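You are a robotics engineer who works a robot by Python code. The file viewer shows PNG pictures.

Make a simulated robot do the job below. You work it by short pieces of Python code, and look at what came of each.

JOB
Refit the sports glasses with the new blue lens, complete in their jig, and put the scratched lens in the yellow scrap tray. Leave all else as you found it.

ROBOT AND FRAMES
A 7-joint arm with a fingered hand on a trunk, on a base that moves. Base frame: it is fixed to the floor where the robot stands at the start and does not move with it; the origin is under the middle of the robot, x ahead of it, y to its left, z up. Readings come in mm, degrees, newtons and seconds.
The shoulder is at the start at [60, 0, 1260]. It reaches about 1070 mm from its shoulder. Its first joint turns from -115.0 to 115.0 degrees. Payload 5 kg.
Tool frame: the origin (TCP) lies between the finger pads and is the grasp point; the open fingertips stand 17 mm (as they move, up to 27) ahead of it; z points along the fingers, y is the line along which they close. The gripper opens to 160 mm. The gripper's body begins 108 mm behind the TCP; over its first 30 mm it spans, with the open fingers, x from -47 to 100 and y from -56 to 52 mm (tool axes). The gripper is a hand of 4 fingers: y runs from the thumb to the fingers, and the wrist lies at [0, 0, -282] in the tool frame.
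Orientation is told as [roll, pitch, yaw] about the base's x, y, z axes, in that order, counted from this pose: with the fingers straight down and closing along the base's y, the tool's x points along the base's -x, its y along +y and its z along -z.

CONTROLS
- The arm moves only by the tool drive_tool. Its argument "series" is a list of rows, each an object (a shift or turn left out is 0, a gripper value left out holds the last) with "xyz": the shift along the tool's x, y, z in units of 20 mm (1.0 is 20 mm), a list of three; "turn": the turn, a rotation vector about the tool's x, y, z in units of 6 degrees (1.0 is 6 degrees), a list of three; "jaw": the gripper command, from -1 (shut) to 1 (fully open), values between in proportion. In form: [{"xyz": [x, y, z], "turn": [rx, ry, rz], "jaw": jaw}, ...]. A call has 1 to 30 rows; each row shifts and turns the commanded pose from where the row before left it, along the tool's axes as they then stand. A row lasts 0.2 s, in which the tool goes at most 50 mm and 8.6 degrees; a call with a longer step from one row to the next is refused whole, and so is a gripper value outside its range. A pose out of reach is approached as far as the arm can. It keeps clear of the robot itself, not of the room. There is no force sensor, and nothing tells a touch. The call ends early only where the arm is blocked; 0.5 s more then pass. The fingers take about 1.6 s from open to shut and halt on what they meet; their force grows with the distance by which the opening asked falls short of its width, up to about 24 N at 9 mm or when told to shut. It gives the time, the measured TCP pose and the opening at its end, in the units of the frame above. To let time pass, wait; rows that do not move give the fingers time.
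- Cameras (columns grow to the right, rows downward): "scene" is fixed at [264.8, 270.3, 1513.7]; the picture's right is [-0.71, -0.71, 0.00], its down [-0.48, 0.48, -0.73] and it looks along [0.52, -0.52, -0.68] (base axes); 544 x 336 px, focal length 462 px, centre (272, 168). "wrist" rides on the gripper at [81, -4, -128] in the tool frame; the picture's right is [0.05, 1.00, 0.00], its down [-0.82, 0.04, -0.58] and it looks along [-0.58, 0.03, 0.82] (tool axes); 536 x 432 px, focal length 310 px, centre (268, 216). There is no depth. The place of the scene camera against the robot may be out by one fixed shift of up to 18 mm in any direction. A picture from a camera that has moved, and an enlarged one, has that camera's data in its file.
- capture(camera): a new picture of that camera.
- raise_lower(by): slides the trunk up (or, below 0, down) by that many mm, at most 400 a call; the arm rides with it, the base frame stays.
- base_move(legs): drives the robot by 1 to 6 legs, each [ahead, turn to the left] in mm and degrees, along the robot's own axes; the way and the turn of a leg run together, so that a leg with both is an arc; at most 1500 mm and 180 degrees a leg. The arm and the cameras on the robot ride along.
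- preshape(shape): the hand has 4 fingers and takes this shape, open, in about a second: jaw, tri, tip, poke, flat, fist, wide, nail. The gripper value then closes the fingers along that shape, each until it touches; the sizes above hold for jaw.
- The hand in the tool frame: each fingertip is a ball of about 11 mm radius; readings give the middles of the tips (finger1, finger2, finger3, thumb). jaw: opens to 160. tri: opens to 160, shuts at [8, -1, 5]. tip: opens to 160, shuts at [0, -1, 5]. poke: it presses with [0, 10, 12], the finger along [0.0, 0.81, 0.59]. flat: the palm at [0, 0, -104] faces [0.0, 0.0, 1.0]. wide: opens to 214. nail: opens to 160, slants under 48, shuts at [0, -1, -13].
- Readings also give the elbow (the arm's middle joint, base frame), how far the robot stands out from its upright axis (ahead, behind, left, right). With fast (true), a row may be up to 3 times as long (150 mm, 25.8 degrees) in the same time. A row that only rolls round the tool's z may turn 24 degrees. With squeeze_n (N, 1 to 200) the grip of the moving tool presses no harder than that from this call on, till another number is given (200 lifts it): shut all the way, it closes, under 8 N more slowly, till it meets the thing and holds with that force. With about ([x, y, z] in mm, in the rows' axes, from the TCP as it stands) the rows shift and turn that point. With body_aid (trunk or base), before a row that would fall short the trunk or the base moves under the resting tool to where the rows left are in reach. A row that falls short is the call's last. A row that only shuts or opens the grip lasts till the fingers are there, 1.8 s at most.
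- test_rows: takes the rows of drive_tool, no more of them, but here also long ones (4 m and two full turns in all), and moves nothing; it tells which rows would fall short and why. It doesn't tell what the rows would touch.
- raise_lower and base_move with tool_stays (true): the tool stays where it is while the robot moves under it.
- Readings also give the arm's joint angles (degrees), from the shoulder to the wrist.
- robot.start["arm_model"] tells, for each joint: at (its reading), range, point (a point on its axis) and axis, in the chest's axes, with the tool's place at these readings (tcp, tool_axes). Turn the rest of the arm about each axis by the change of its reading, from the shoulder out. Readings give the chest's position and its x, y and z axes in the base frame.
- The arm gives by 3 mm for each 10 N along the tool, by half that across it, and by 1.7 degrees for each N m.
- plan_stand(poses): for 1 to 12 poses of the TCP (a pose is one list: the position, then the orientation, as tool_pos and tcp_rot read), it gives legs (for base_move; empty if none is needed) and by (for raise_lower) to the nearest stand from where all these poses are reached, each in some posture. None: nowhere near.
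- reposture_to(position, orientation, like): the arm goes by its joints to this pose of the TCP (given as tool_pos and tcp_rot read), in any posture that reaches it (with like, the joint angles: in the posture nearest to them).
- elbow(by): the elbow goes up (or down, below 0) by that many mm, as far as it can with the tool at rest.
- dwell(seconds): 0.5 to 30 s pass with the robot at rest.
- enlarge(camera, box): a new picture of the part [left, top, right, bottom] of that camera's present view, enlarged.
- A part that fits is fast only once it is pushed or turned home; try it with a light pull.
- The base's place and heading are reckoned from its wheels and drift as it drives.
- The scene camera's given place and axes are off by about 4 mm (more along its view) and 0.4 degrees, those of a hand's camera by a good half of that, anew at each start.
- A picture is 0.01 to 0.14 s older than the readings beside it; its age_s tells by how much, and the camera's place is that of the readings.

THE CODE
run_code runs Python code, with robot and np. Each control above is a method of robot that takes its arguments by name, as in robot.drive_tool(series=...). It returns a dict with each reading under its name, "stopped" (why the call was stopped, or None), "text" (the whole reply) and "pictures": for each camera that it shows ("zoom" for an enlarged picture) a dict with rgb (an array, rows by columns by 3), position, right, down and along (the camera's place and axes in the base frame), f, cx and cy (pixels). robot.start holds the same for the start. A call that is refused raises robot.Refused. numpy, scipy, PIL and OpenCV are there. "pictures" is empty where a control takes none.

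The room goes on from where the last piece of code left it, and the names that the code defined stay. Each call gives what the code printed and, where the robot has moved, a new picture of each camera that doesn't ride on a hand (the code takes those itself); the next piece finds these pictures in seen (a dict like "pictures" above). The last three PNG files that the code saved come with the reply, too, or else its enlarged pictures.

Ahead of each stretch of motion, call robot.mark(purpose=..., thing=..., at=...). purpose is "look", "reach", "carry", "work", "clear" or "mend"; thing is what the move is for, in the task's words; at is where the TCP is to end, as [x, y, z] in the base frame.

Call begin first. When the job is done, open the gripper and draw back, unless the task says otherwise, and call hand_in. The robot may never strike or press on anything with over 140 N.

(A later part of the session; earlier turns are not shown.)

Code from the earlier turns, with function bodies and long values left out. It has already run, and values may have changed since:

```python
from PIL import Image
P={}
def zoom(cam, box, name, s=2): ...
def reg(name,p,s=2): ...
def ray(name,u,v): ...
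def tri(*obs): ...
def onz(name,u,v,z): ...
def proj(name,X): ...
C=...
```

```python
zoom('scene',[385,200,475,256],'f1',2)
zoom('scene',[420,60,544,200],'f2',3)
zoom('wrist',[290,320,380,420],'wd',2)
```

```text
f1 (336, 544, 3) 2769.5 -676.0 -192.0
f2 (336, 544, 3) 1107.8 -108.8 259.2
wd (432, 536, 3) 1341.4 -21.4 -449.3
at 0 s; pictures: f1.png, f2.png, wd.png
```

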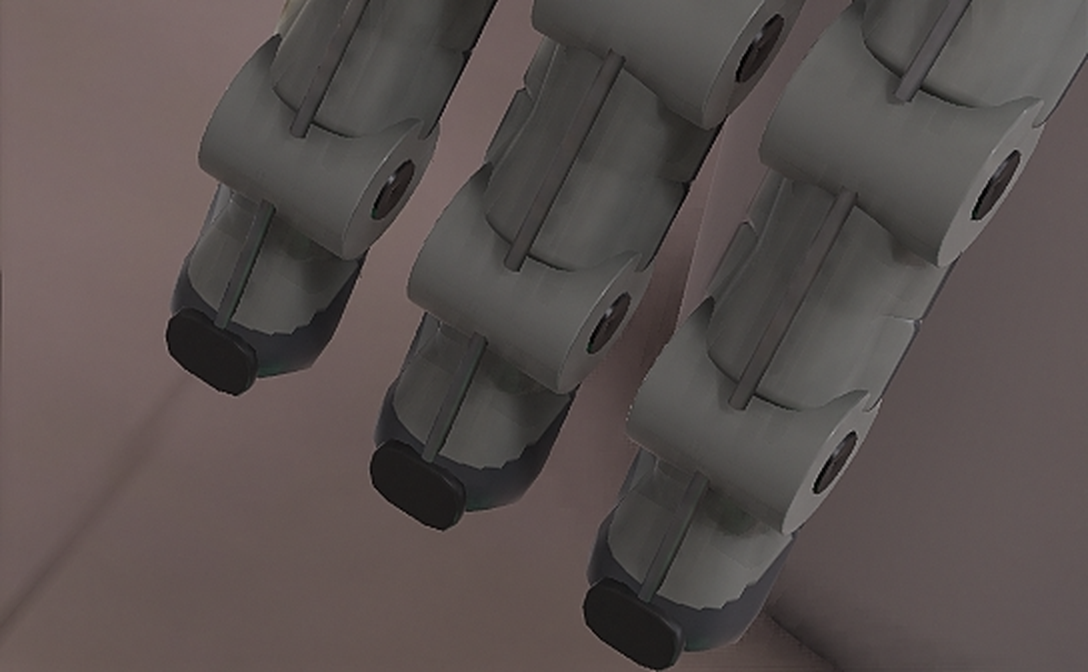

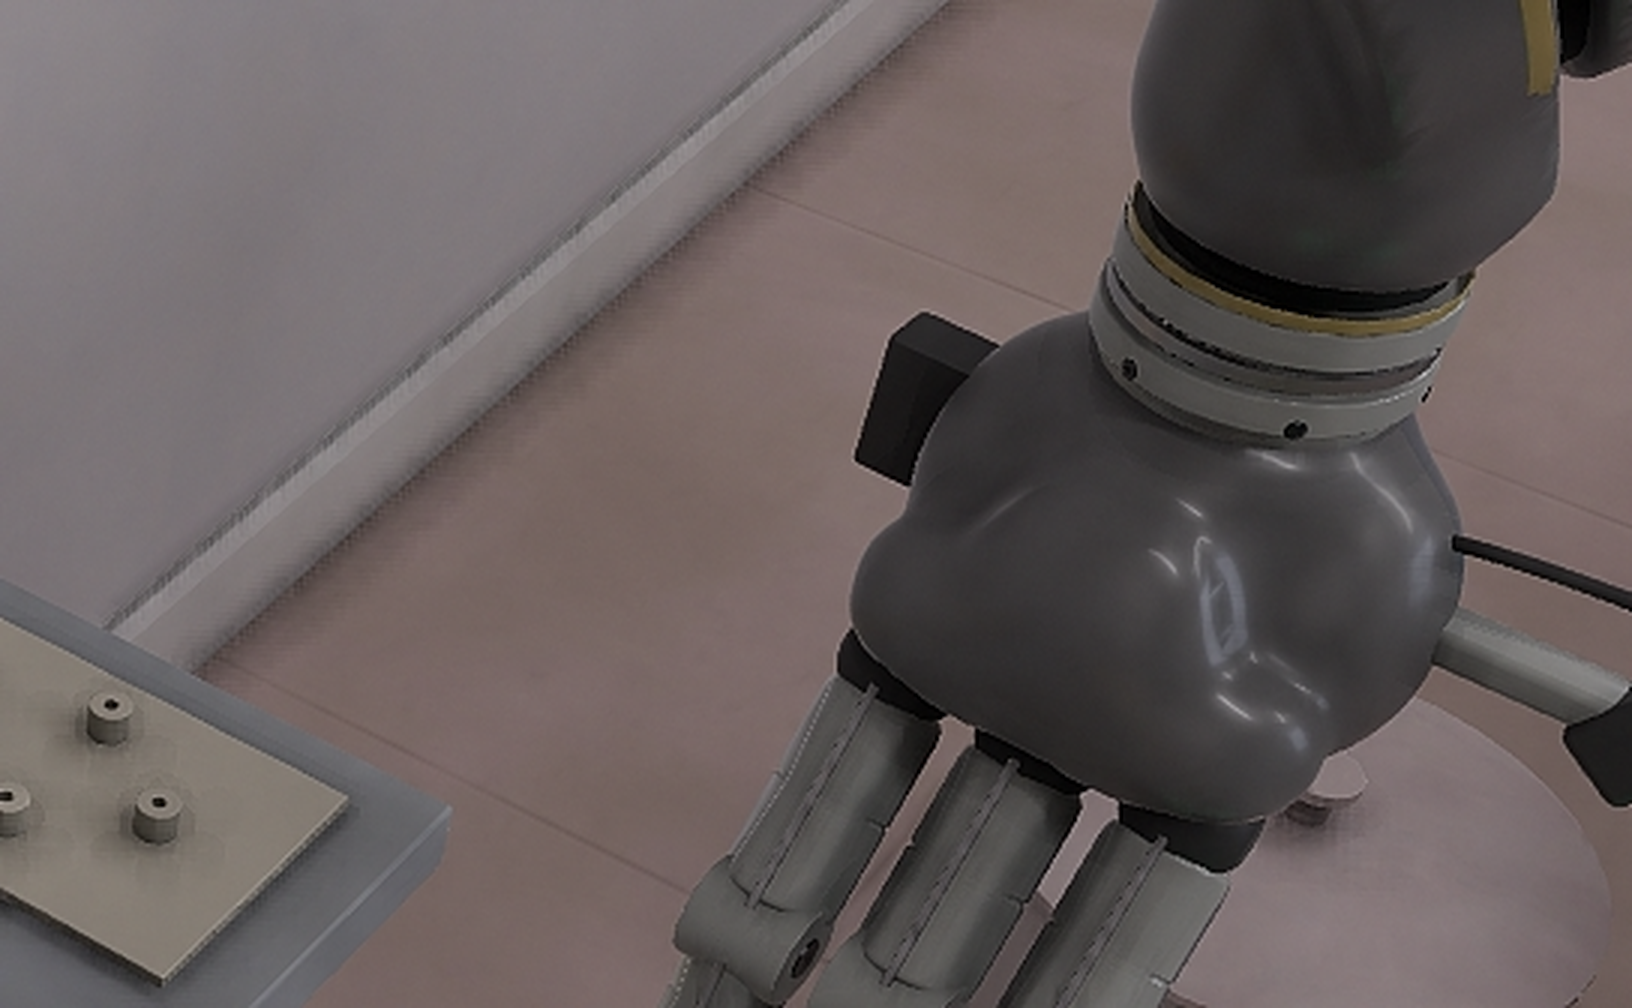

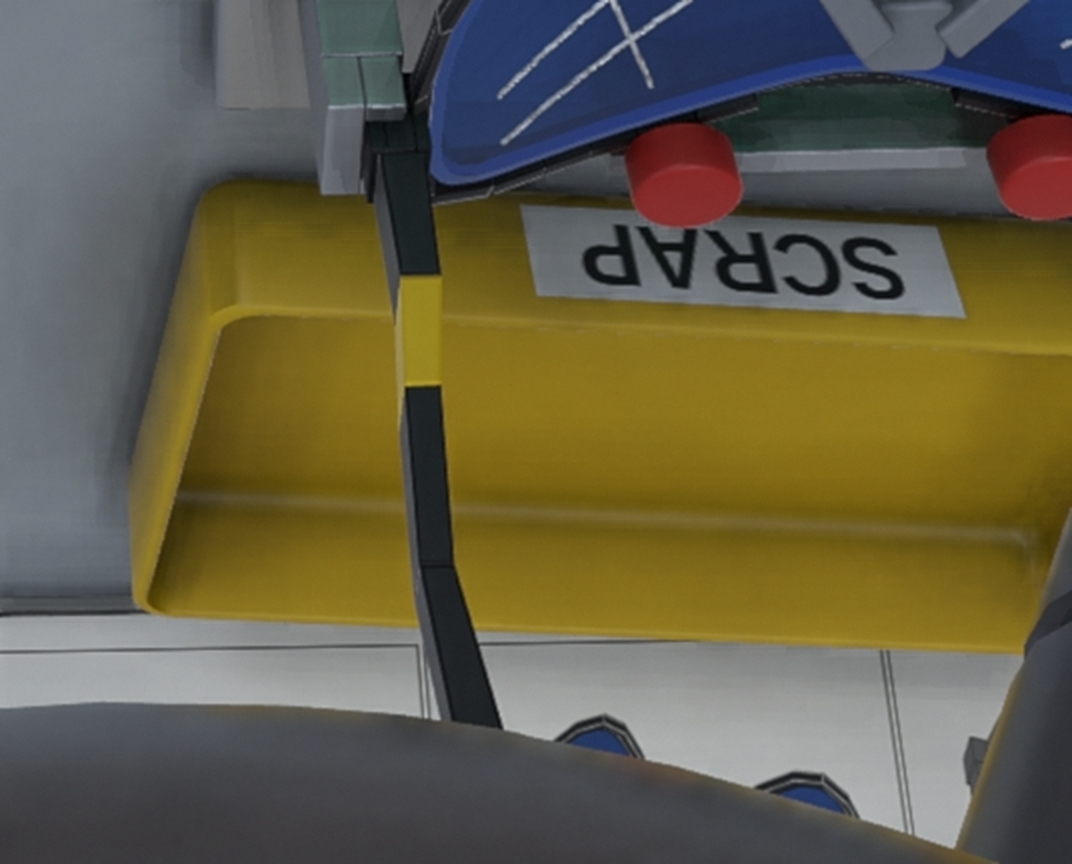

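```python
yawG=np.radians(5.5)
eu=np.array([np.cos(yawG),np.sin(yawG),0]); ev=np.array([-np.sin(yawG),np.cos(yawG),0])
G0=np.array([742.5,-137.2,0])  # midpoint between red pins
def G(X): X=np.array(X)-G0; return np.array([X@eu,X@ev,X[2]])
def sym(o1,o2):
    a,d=ray(*o1); b,e=ray(*o2)
    b=b-2*((b-G0)@ev)*ev; e=e-2*(e@ev)*ev
    A=np.zeros((3,3)); bb=np.zeros(3)
    for o,dd in ((a,d),(b,e)):
        M=np.eye(3)-np.outer(dd,dd); A+=M; bb+=M@o
    X=np.linalg.solve(A,bb); return G(X), np.linalg.norm(np.cross(X-a,d))
print('top',sym(('sa',567,339),('sa',969,33)))
print('sleeve bottom',sym(('sa',579,459),('sa',966,152)))
print('bend',sym(('sa',580,527),('sa',965,210)))
print('base',sym(('sa',599,665),('sa',957,358)))
print('pins',sym(('sa',641,541),('sa',772,433)))
# nose piece
for k,o in {'Rwing tip':(('wc',358,258),('j3',1036,570)),'Lwing tip':(('wc',762,243),('j3',793,795)),
 'blk front L':(('wc',574,340),('j3',778,655)),'blk front R':(('wc',472,345),('j3',826,600)),
 'blk back L':(('wc',558,432),('j3',660,575)),'blk back R':(('wc',448,434),('j3',722,522)),
 'gapR':(('wc',277,490),('j3',618,420)),
 }.items():
    X,res=tri(*o); print(k,G(X),np.array(res))
for u,v in [(545,572),(565,548)]:
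    print('waist top',G(onz('j3',u,v,814)))
print('waist top w',G(onz('wc',452,442,814)))
```

```text
top (array([-33.9,  84.2, 978.7]), np.float64(0.9030558147498832))
sleeve bottom (array([-34.1,  84.1, 932.7]), np.float64(1.0804746988689427))
bend (array([-33.5,  86. , 906.7]), np.float64(0.5935895225697401))
base (array([-33.6,  83.7, 843.8]), np.float64(0.9714920084412008))
pins (array([  0.1,  30.7, 828.2]), np.float64(0.49140499934432735))
Rwing tip [-65.3 -19.5 828.5] [0.9 0.9]
Lwing tip [-65.2  21.3 828.1] [1. 1.]
blk front L [-49.6   5.8 826.7] [0. 0.]
blk front R [-48.   -4.2 825.8] [0. 0.]
blk back L [-33.4   6.4 827.3] [0.8 0.8]
blk back R [-32.7  -4.7 826.4] [0.5 0.5]
gapR [ -6.7 -16.7 814.9] [0.3 0.3]
waist top [-14.6   4.8 814. ]
waist top [-14.    0.7 814. ]
waist top w [-14.    2.1 814. ]
at 0 s; pictures: none, as the robot has not moved
```

```python
for nm,uv,z in [('lens waist',('l1',530,290),800),('lens L',('l1',248,402),825),('lens R',('l1',715,57),825),('tray c1',('sa',598,118),815),('tray c2',('sa',798,262),815),('tray c3',('sa',335,548),815),('tray c4',('sa',140,368),815),('board bl',('l1',97,183),783),('board br',('sa',595,45),783)]:
    print(nm,onz(*uv,z))
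poses=[[698,-376,805,0,0,-85],[737,-401,805,0,0,-85],[732,-343,805,0,0,-85],[745,-168,820,0,0,-85],[740,-106,820,0,0,-100],[750,80,800,0,0,-100],[850,-130,810,0,0,-100],[850,-130,900,0,0,-100],[737,-401,900,0,0,-85]]
r=robot.plan_stand(poses=poses); print(r['text'])
```

```text
lens waist [817.   77.5 800. ]
lens L [818.1 153.1 825. ]
lens R [829.    4.7 825. ]
tray c1 [ 916.  -241.1  815. ]
tray c2 [ 807.5 -239.5  815. ]
tray c3 [815.8 -43.1 815. ]
tray c4 [926.8 -45.6 815. ]
board bl [947.9 138.8 783. ]
board br [ 980.6 -293.3  783. ]
legs: [[225.0, 0.0]]
by: 0.0
at 0 s; pictures: scene
```

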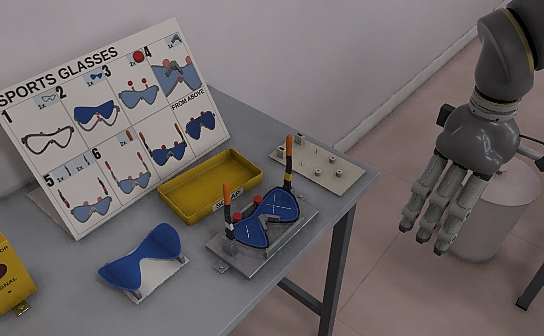

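```python
print(onz('h1',438,287,780), onz('sa',835,1005,780))
robot.mark(purpose='reach',thing='nose piece of the glasses',at=[587,-310,969])
r=robot.preshape(shape='nail'); print(r['text'])
r=robot.base_move(legs=[[170,0]]); print(r['text'])
def cap(cam,name,s=2):
    r=robot.capture(camera=cam); p=dict(r['pictures'][cam]); p['s']=s; P[name]=p
    im=Image.fromarray(p['rgb']); im.resize((im.width*s,im.height*s),Image.LANCZOS).save(name+'.png'); return p
cap('wrist','w1'); p=cap('scene','s1'); print(p['position'])
```

```text
[ 640.2 -455.4  780. ] [601.2 -54.4 780. ]
t: 0.9
tool_pos: [417.1, -310.6, 969.2]
tcp_rot: [0.0, 0.0, 0.0]
width: 159.7
shape: nail
fingertips: [[29.9, 122.3, -11.4], [-0.6, 90.4, 6.4], [-30.2, 122.5, -12.3], [-0.2, -92.9, 4.0]]
joint angles: [50.3, 32.3, 10.9, 117.6, -20.5, 36.0, -130.6]
elbow: [221.4, -179.8, 1566.9]
trunk travel left (down, up): [-869.0, 121.0]
robot x, y, heading: [-1.3, 1.6, 0.2]
stands out: [483.0, 302.0, 345.0, 417.0]
chest position: [-0.3, -0.8, 1260.2]
chest axes: [[1.0, 0.0, -0.0001], [0.0, 1.0, 0.0001], [0.0001, -0.0001, 1.0]]
t: 2.4
tool_pos: [590.8, -308.3, 968.5]
tcp_rot: [0.0, 0.0, 0.1]
width: 159.7
shape: nail
fingertips: [[30.9, 124.4, -15.4], [-0.6, 90.4, 6.4], [-29.9, 124.0, -14.8], [-0.2, -92.9, 4.0]]
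joint angles: [50.2, 32.3, 10.9, 117.6, -20.6, 36.1, -130.5]
elbow: [393.3, -181.0, 1569.0]
trunk travel left (down, up): [-869.0, 121.0]
robot x, y, heading: [171.6, -2.8, 0.2]
stands out: [482.0, 302.0, 345.0, 417.0]
chest position: [172.8, 1.6, 1259.9]
chest axes: [[1.0, 0.0019, 0.0007], [-0.0019, 1.0, 0.0001], [-0.0007, -0.0001, 1.0]]
[ 264.8  270.3 1513.7]
at 2 s; pictures: scene, w1.png, s1.png
```

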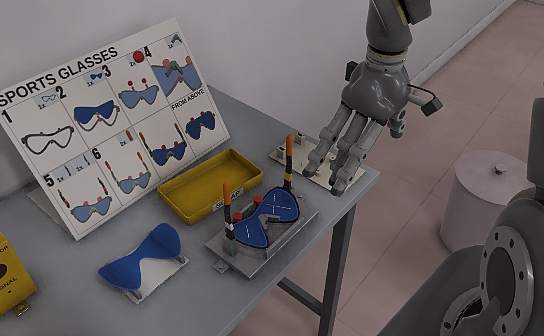

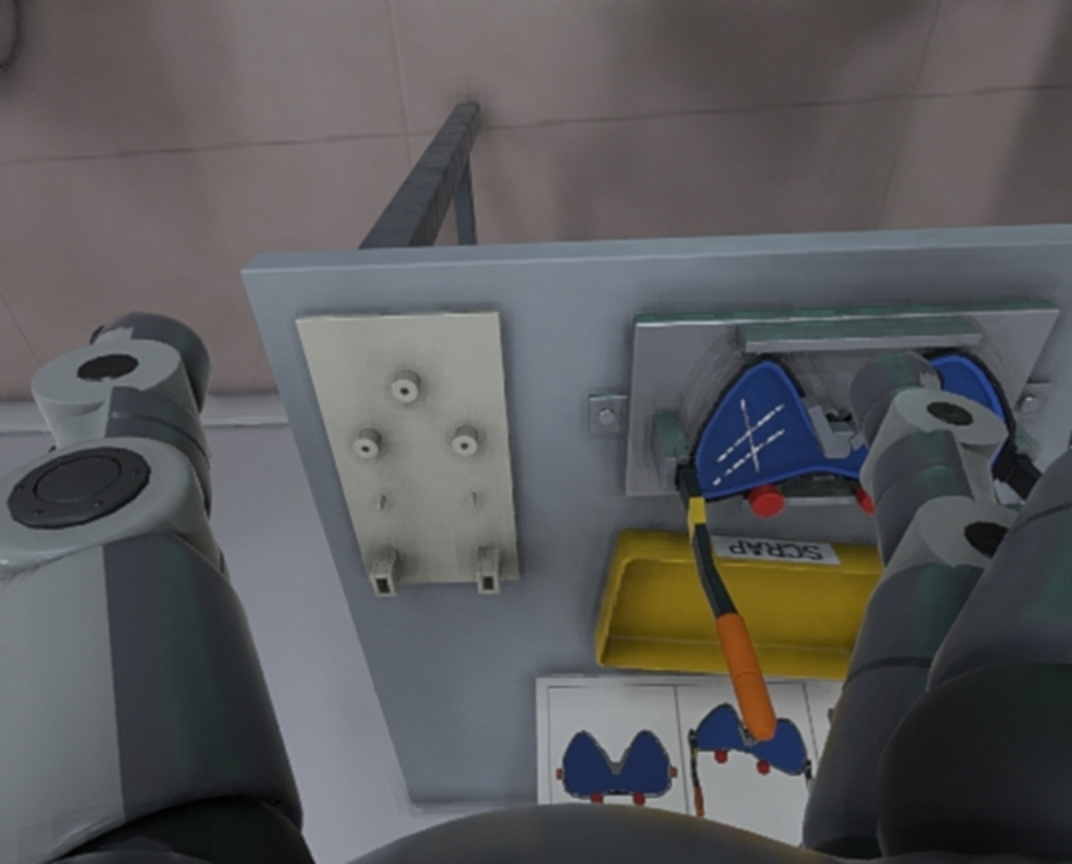

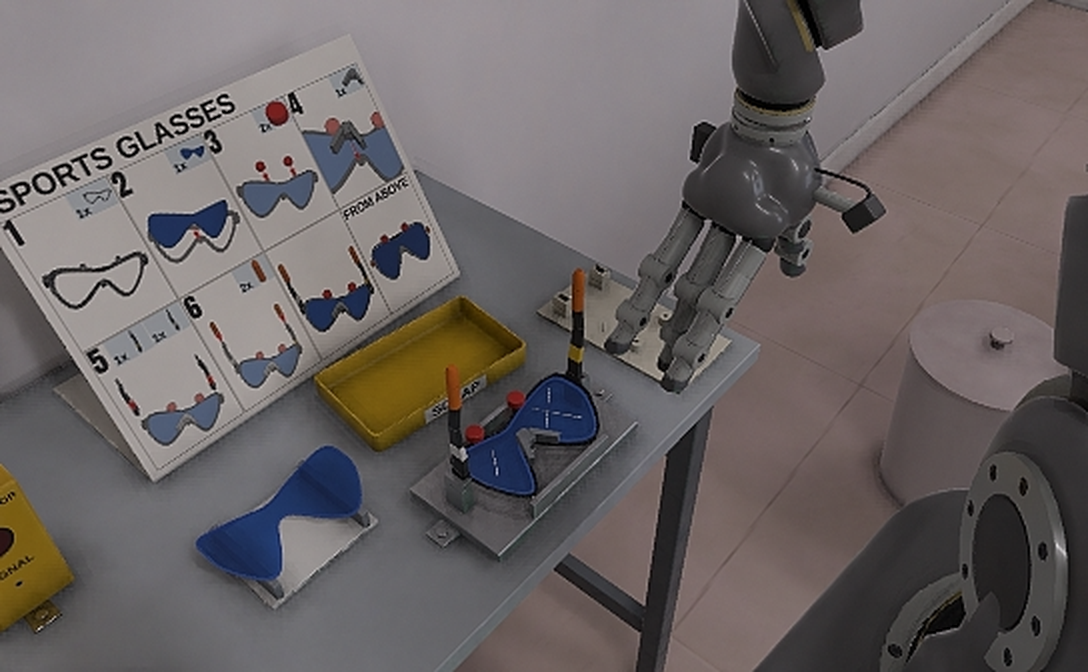

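```python
state=r
POSE={}
zoom('wrist',[140,150,290,305],'w1a'); zoom('wrist',[290,145,460,285],'w1b'); zoom('scene',[290,40,460,205],'s1h',3)
```

```text
w1a (432, 536, 3) 865.4 415.7 183.9
w1b (432, 536, 3) 958.1 -62.2 219.1
s1h (336, 544, 3) 939.9 62.3 260.7
at 2 s; pictures: w1a.png, w1b.png, s1h.png
```

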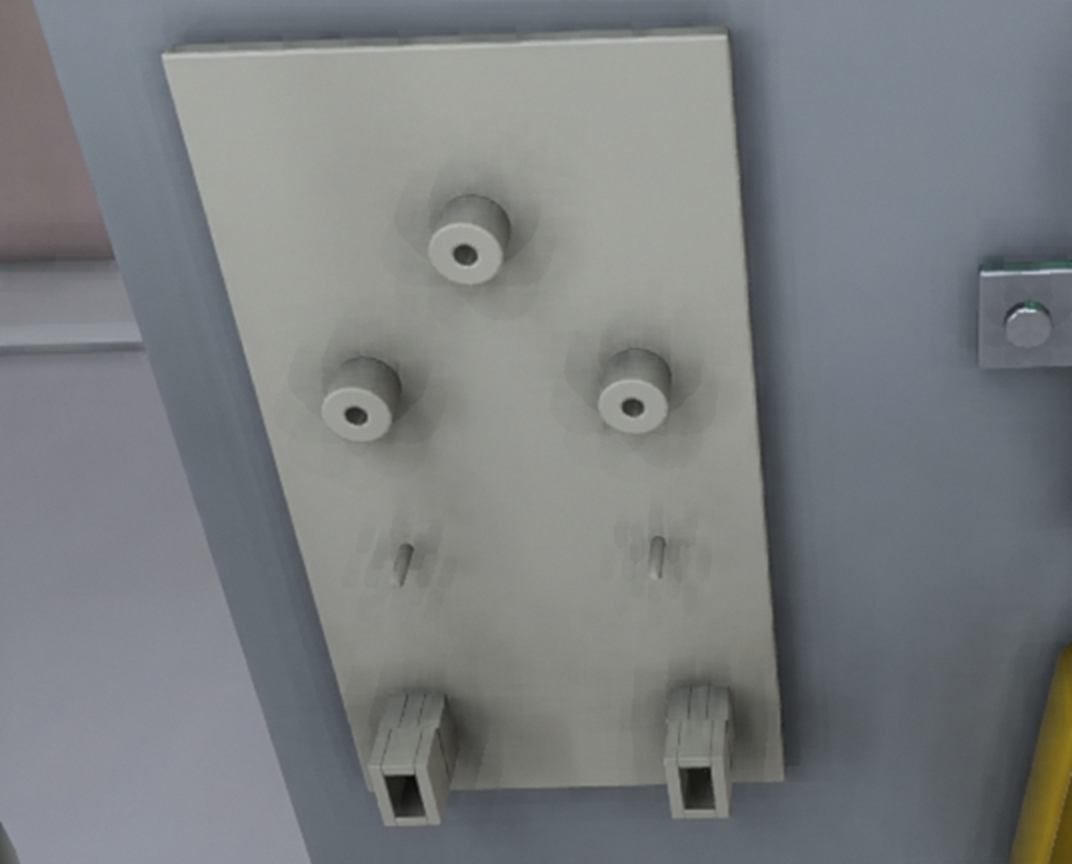

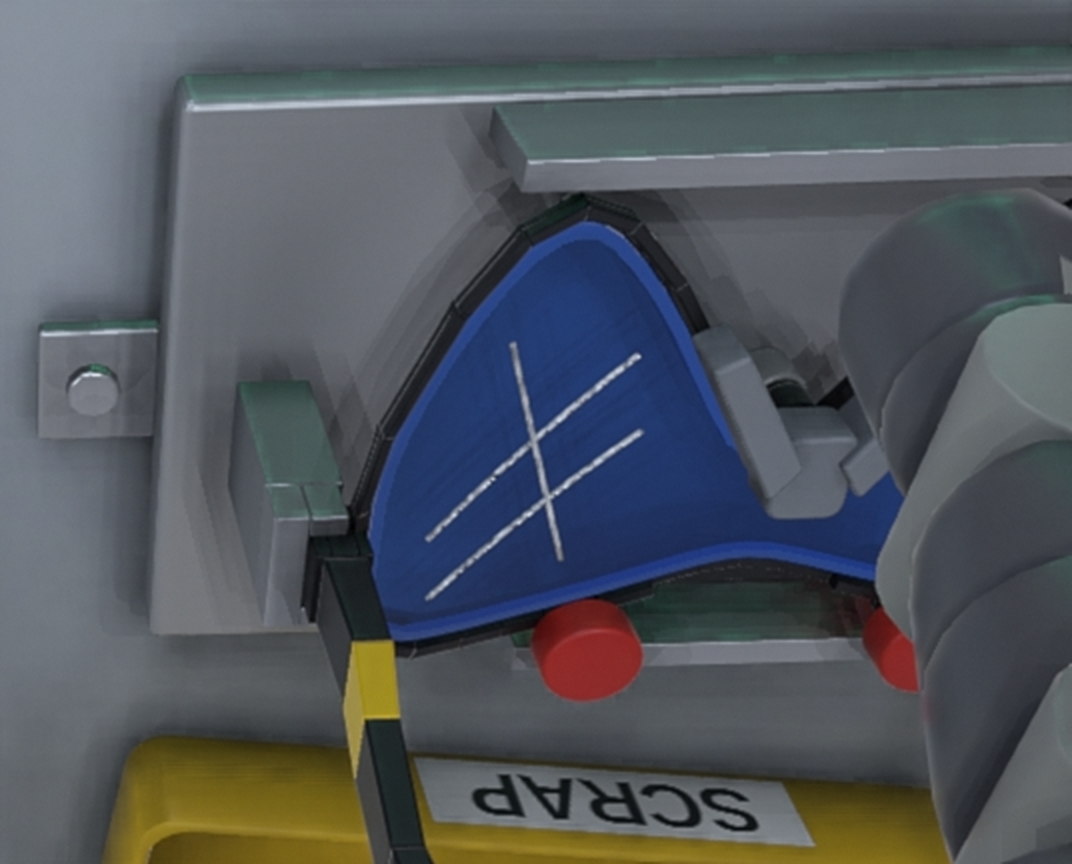

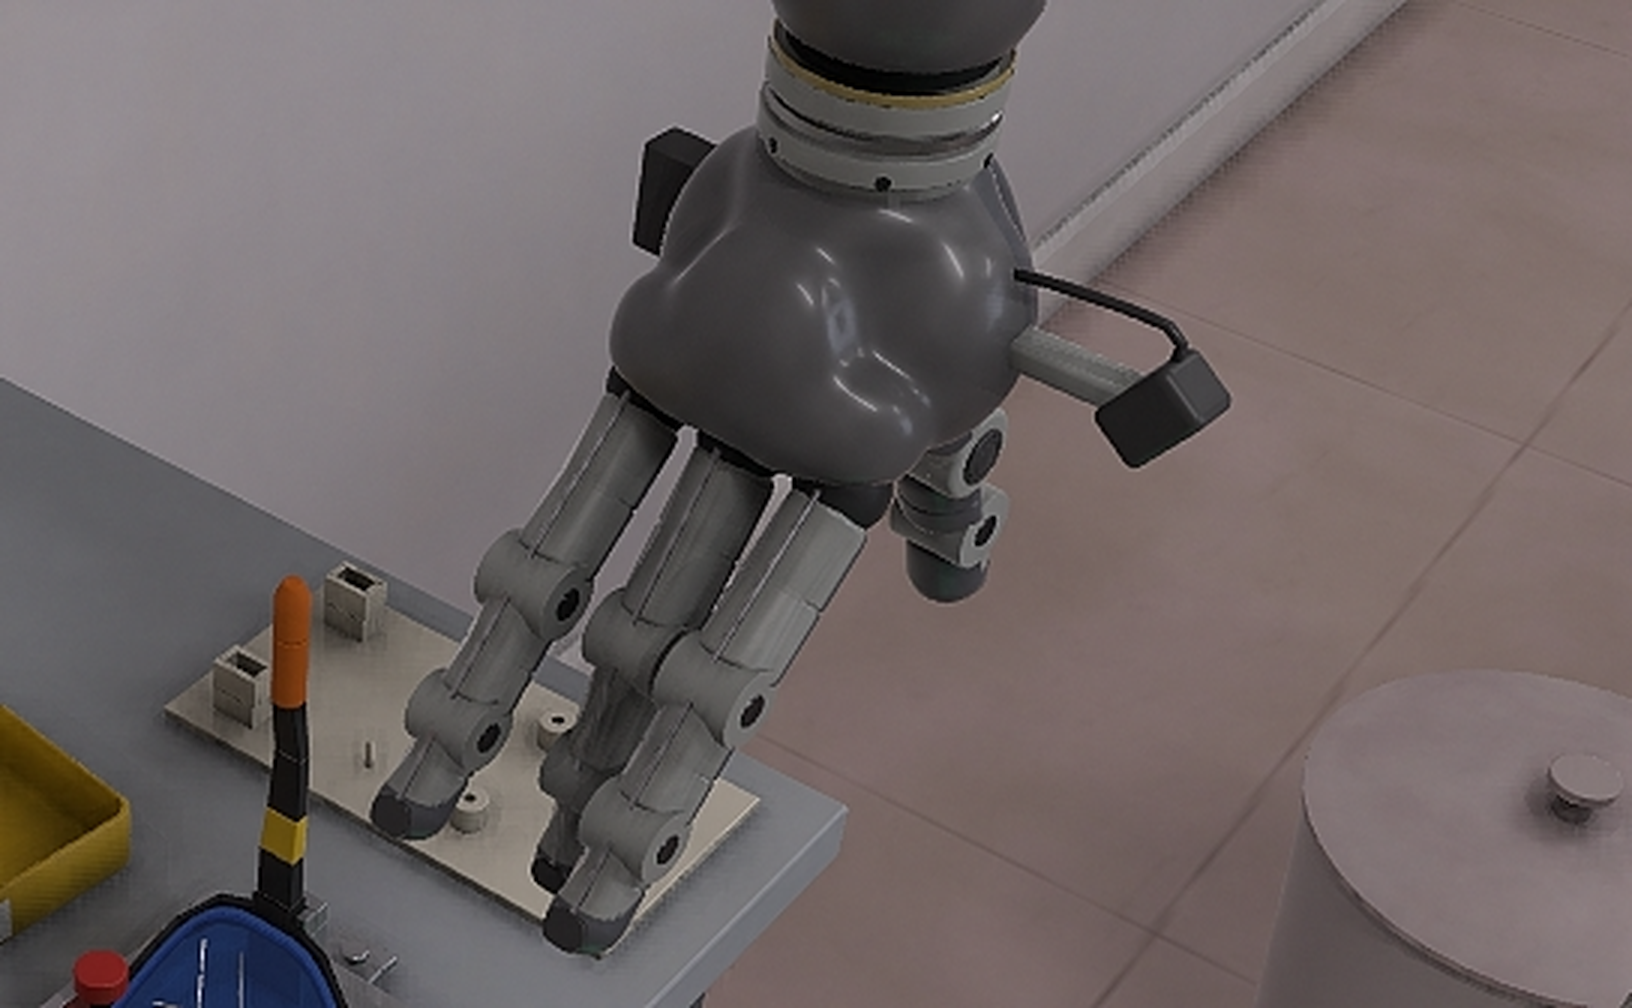

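```python
from scipy.spatial.transform import Rotation as Rot, Slerp
R0=np.array([[-1,0,0],[0,1,0],[0,0,-1.]])
def Rrpy(rpy): return Rot.from_euler('xyz',rpy,degrees=True).as_matrix()@R0
def rpy(R): return Rot.from_matrix(R@R0.T).as_euler('xyz',degrees=True)
def Rh(yaw,tilt=0,side=0):
    # yaw about vertical, then lean about tool x (tilt>0: wrist leans to thumb side), then about tool y
    return Rrpy([0,0,yaw])@Rot.from_euler('x',-tilt,degrees=True).as_matrix()@Rot.from_euler('y',side,degrees=True).as_matrix()
print(Rh(-84.5,10)[:,2]*100)
cmd={'p':np.array(state['tool_pos'],float),'R':Rrpy(state['tcp_rot']),'w':160.}
def jaw(w): return float(np.clip(w/80-1,-1,1))
def mkrows(wps,start=None):
    """wps: list of (pos,R or None,width or None,step mm)"""
    s=start or cmd; p=s['p'].copy(); R=s['R'].copy(); w=s['w']; rows=[]
    for (q,Q,w2,step) in wps:
        q=np.array(q,float); Q=R if Q is None else Q; w2=w if w2 is None else w2
        rv=Rot.from_matrix(R.T@Q).as_rotvec()
        n=max(1,int(np.ceil(np.linalg.norm(q-p)/step-1e-6)),int(np.ceil(np.degrees(np.linalg.norm(rv))/8.3)))
        p0=p.copy(); w0=w
        for i in range(1,n+1):
            pn=p0+(q-p0)*i/n
            row={'xyz':[float(x) for x in R.T@(pn-p)/20],'turn':[float(x) for x in np.degrees(rv)/n/6]}
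            if w2!=w0: row['jaw']=jaw(w0+(w2-w0)*i/n)
            rows.append(row); p=pn; R=R@Rot.from_rotvec(rv/n).as_matrix()
        w=w2
    return rows,{'p':p,'R':R,'w':w}
LOG=[]
def show(r):
    p=np.array(r['tool_pos']); R=Rrpy(r['tcp_rot'])
    print('t',r['t'],'stopped',r['stopped'],'pos',p,'rot',r['tcp_rot'],'w',r['width'],'| err',np.round(p-cmd['p'],2).tolist(),np.round(np.degrees(Rot.from_matrix(R@cmd['R'].T).as_rotvec()),2).tolist())
    print('  tips',r['fingertips'],'\n  q',r['joint angles'],'chest',r['chest position'])
def go(wps,**kw):
    global state
    rows,end=mkrows(wps)
    assert len(rows)<=30,len(rows)
    r=robot.drive_tool(series=rows,**kw)
    cmd.update(end); state=r; LOG.append((r['t'],cmd['p'].copy(),cmd['R'].copy(),r['tool_pos'],r['tcp_rot'],r['width']))
    show(r); return r
def test(wps):
    rows,end=mkrows(wps); r=robot.test_rows(series=rows); print(len(rows),r['text'])
wps=[([610,-275,1005],Rh(-22,2.5),120,45),([685,-143,1005],Rh(-84.5,10),28,45)]
test(wps)
print(P['w1']['position']-np.array(state['tool_pos']))
```

```text
[ 17.3   1.7 -98.5]
11 every row is in reach
fingertips at the last pose, as now bent (base frame): [[801.0, -102.0, 1041.0], [774.0, -135.0, 1013.0], [807.0, -162.0, 1041.0], [594.0, -152.0, 985.0]]
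[-81.9  -4.2 126.5]
at 2 s; pictures: scene
```

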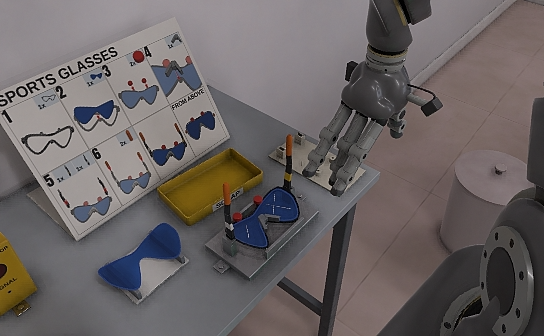

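```python
robot.mark(purpose='reach',thing='nose piece of the glasses',at=[685,-143,1005])
go(wps)
def snap(tag,wbox=None,sbox=None):
    p=cap('wrist',tag); POSE[tag]={'cmdp':cmd['p'].copy(),'cmdR':cmd['R'].copy(),'p':np.array(state['tool_pos']),'R':Rrpy(state['tcp_rot'])}
    if wbox: zoom('wrist',wbox,tag+'z')
    if sbox: zoom('scene',sbox,tag+'s',3)
snap('w2',[180,150,360,300],[200,20,400,220])
```

```text
t 5.1 stopped None pos [ 684.6 -141.9 1005.1] rot [9.6, -0.1, -84.7] w 40.5 | err [-0.4, 1.1, 0.1] [-0.14, 0.39, -0.2]
  tips [[30.9, 124.4, -15.4], [-0.4, 24.8, -12.1], [-30.1, 124.9, -15.9], [-0.5, -32.0, -15.5]] 
  q [17.7, 23.9, -2.6, 125.0, 6.4, 26.6, -43.8] chest [173.6, -0.7, 1259.8]
w2z (432, 536, 3) 894.2 262.2 190.1
w2s (336, 544, 3) 775.4 225.0 248.6
at 5 s; pictures: scene, w2.png, w2z.png, w2s.png
```

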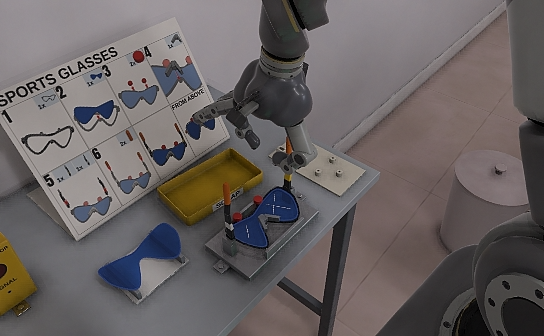

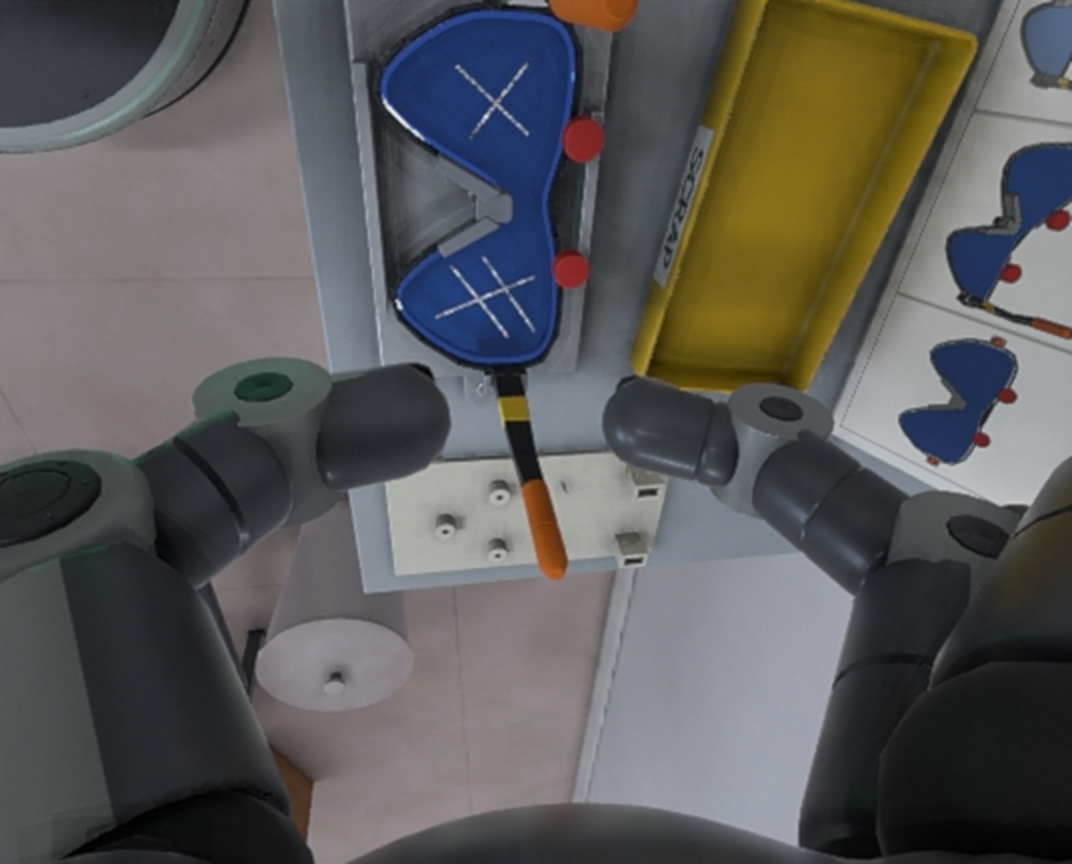

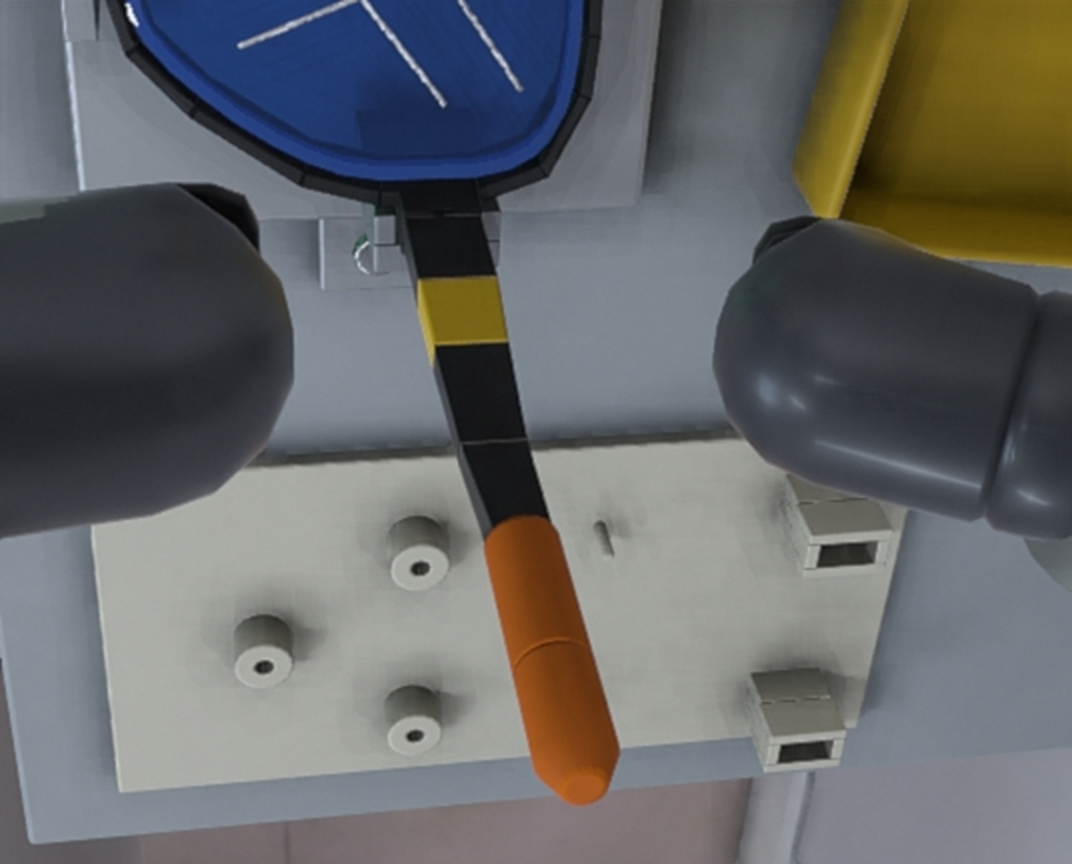

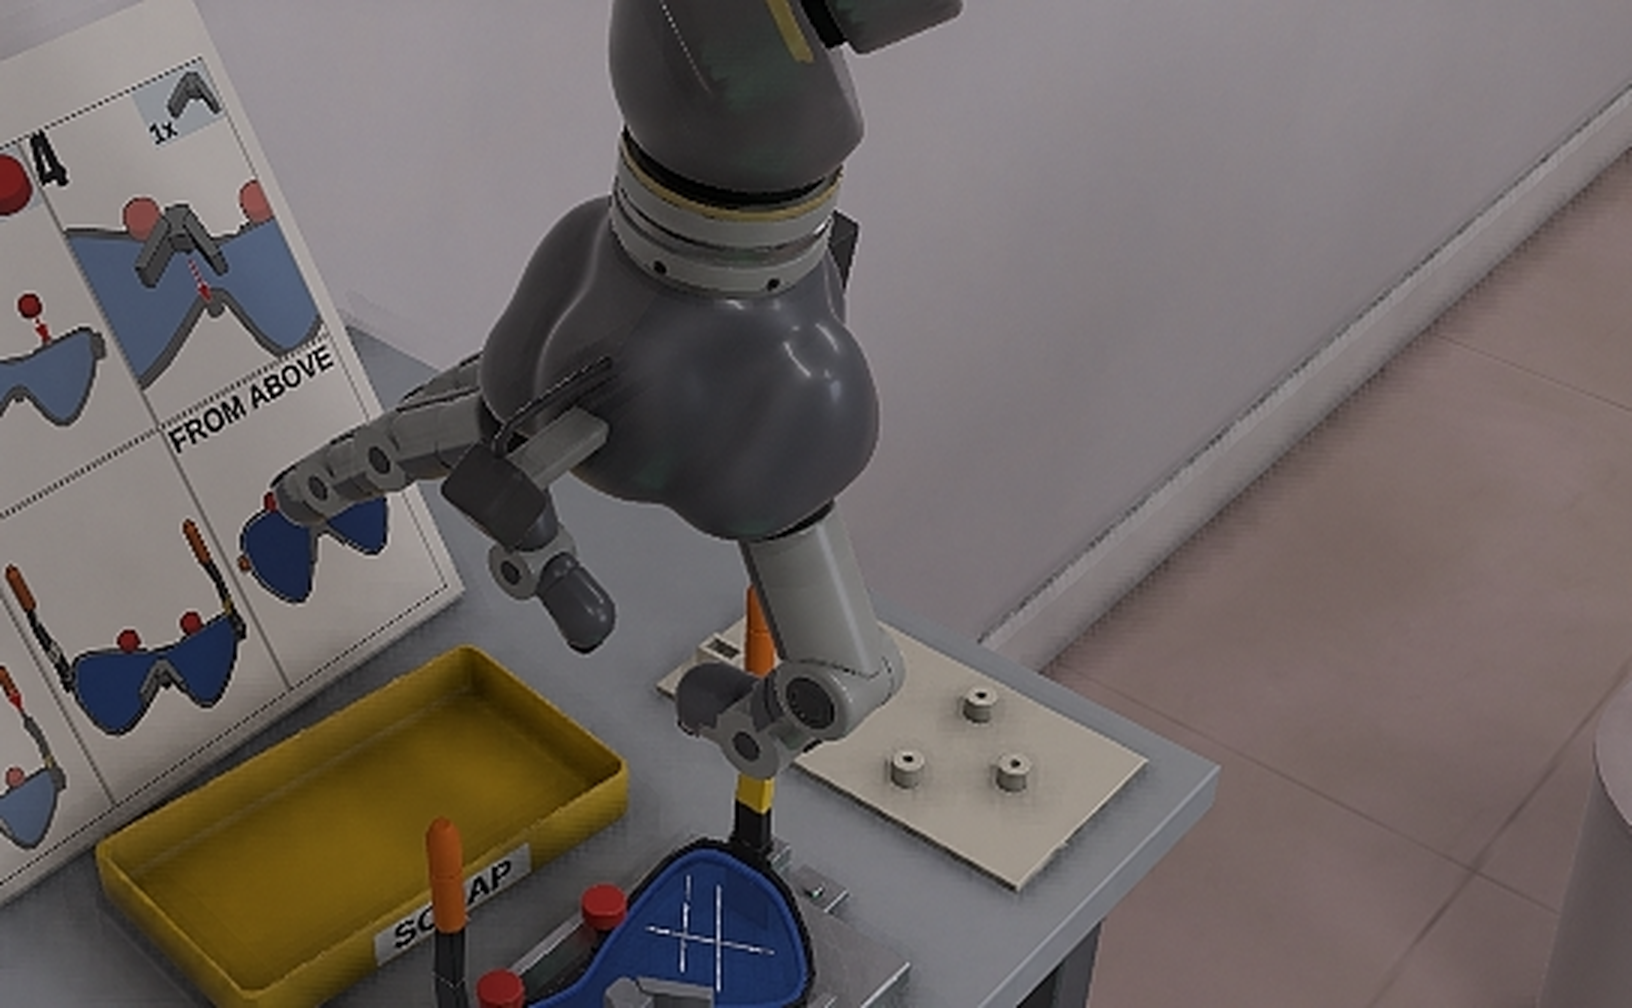

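```python
r=robot.capture(camera='wrist'); print(r.keys()); print(r['text'])
zoom('wrist',[175,0,325,121],'w2a'); zoom('wrist',[175,75,325,196],'w2b'); zoom('scene',[228,122,318,178],'w2f',3)
```

```text
dict_keys(['stopped', 'text', 'taken', 'pictures'])
taken
w2a (432, 536, 3) 1108.6 332.3 771.2
w2b (432, 536, 3) 1108.6 332.3 503.4
w2f (336, 544, 3) 2769.5 266.0 276.0
at 5 s; pictures: w2a.png, w2b.png, w2f.png
```

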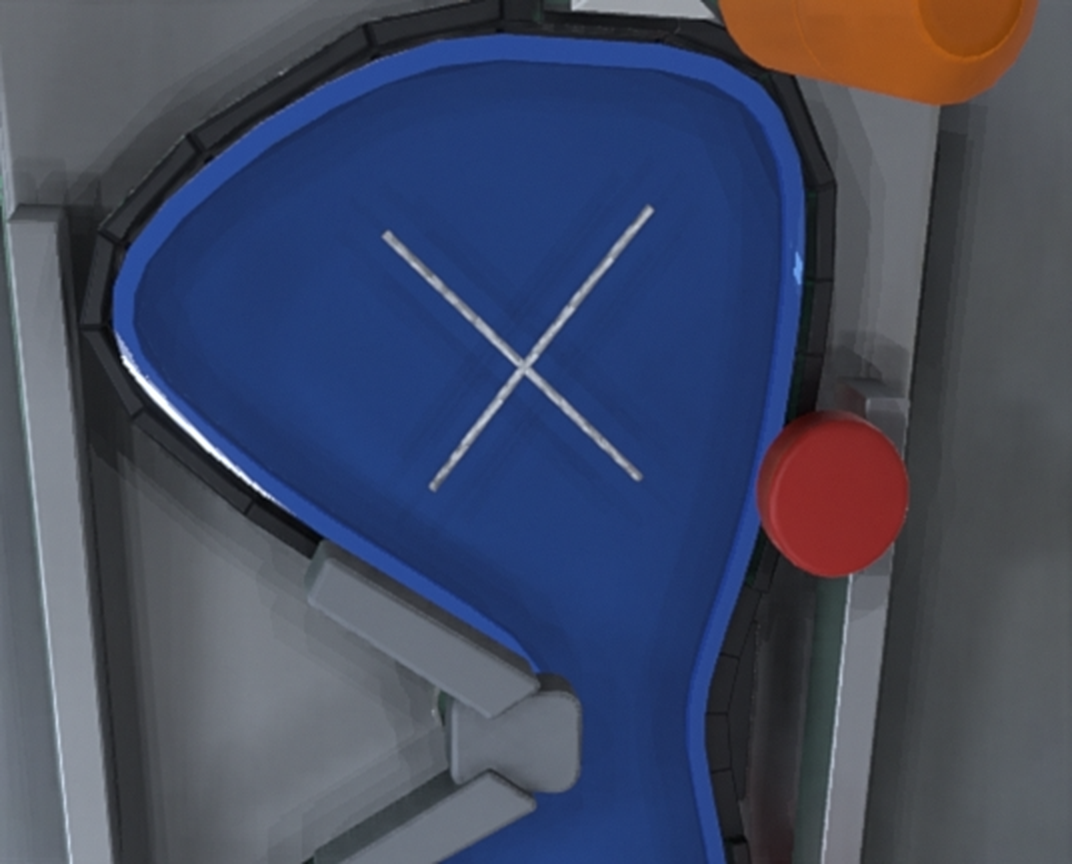

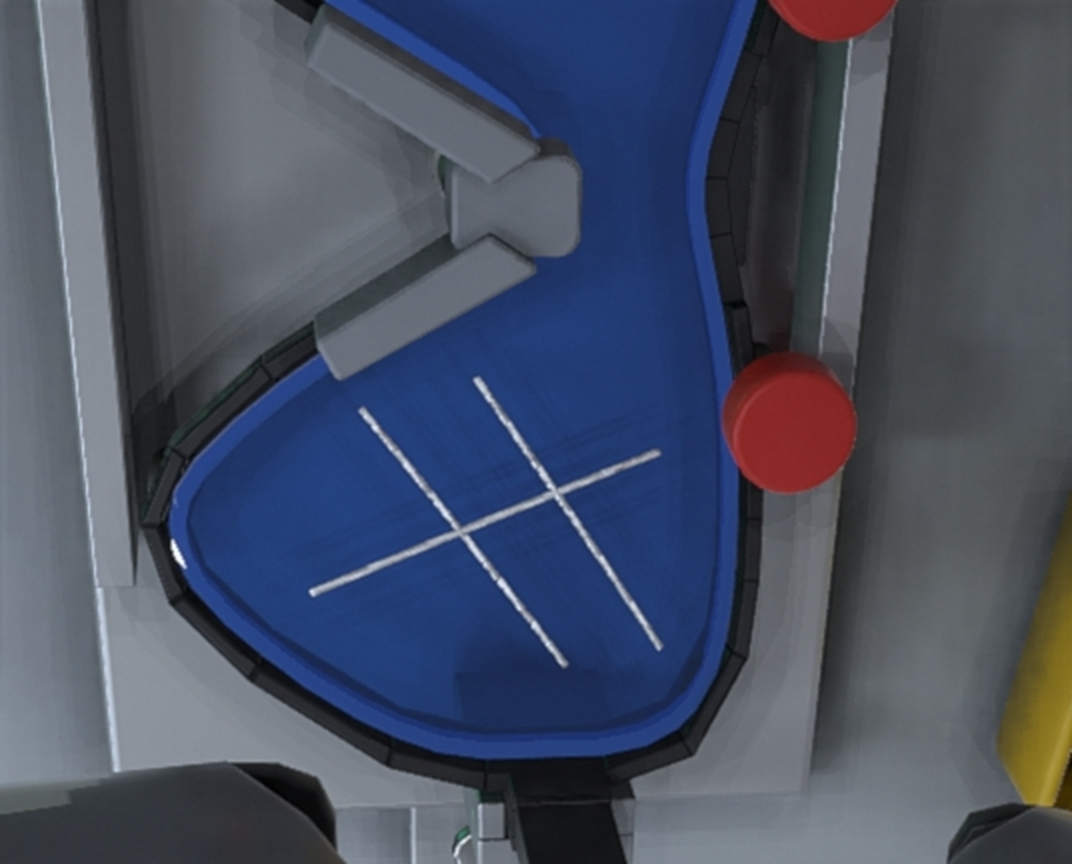

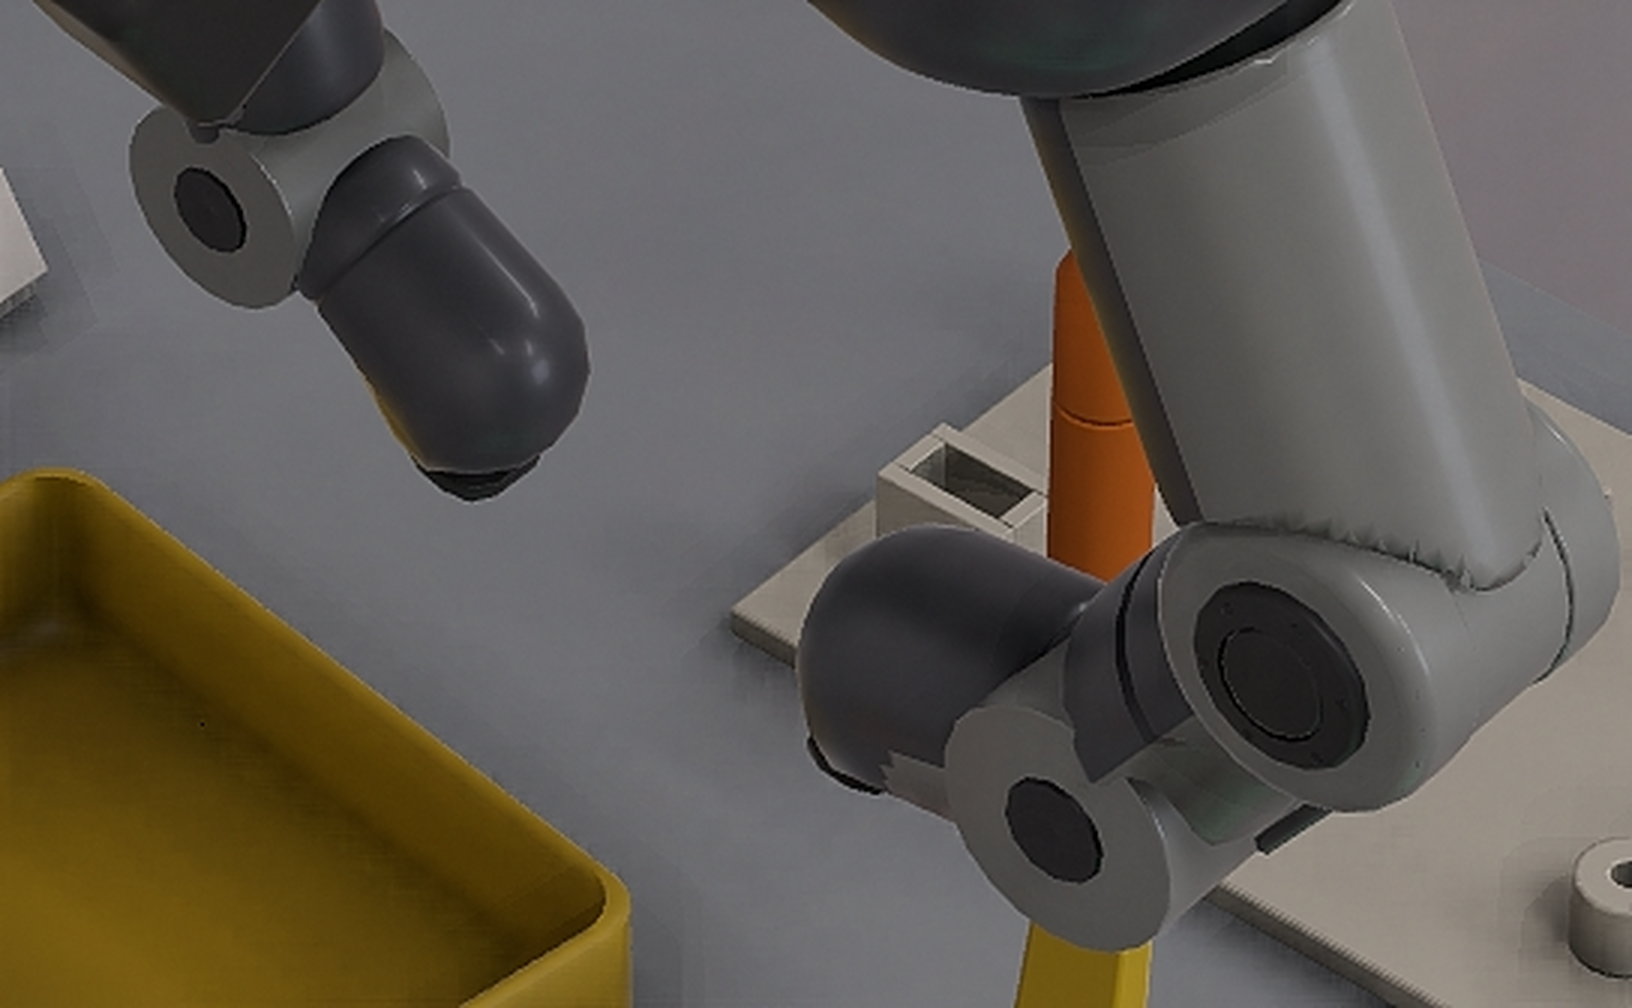

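```python
def rd():
    global state
    r=robot.dwell(seconds=0.5); state=r; show(r); return r
rd()
zoom('wrist',[190,160,350,260],'w2c')
```

```text
t 5.7 stopped None pos [ 684.3 -142.  1005.2] rot [9.6, 0.0, -84.4] w 29.4 | err [-0.7, 1.0, 0.2] [-0.04, 0.4, 0.1]
  tips [[30.9, 124.4, -15.4], [0.0, 24.3, -13.0], [-30.1, 124.9, -15.9], [-0.8, -26.6, -13.3]] 
  q [17.9, 23.9, -2.5, 125.0, 6.5, 26.6, -44.1] chest [173.3, -0.6, 1259.8]
w2c (432, 536, 3) 1040.2 261.3 236.1
at 6 s; pictures: scene, w2c.png
```

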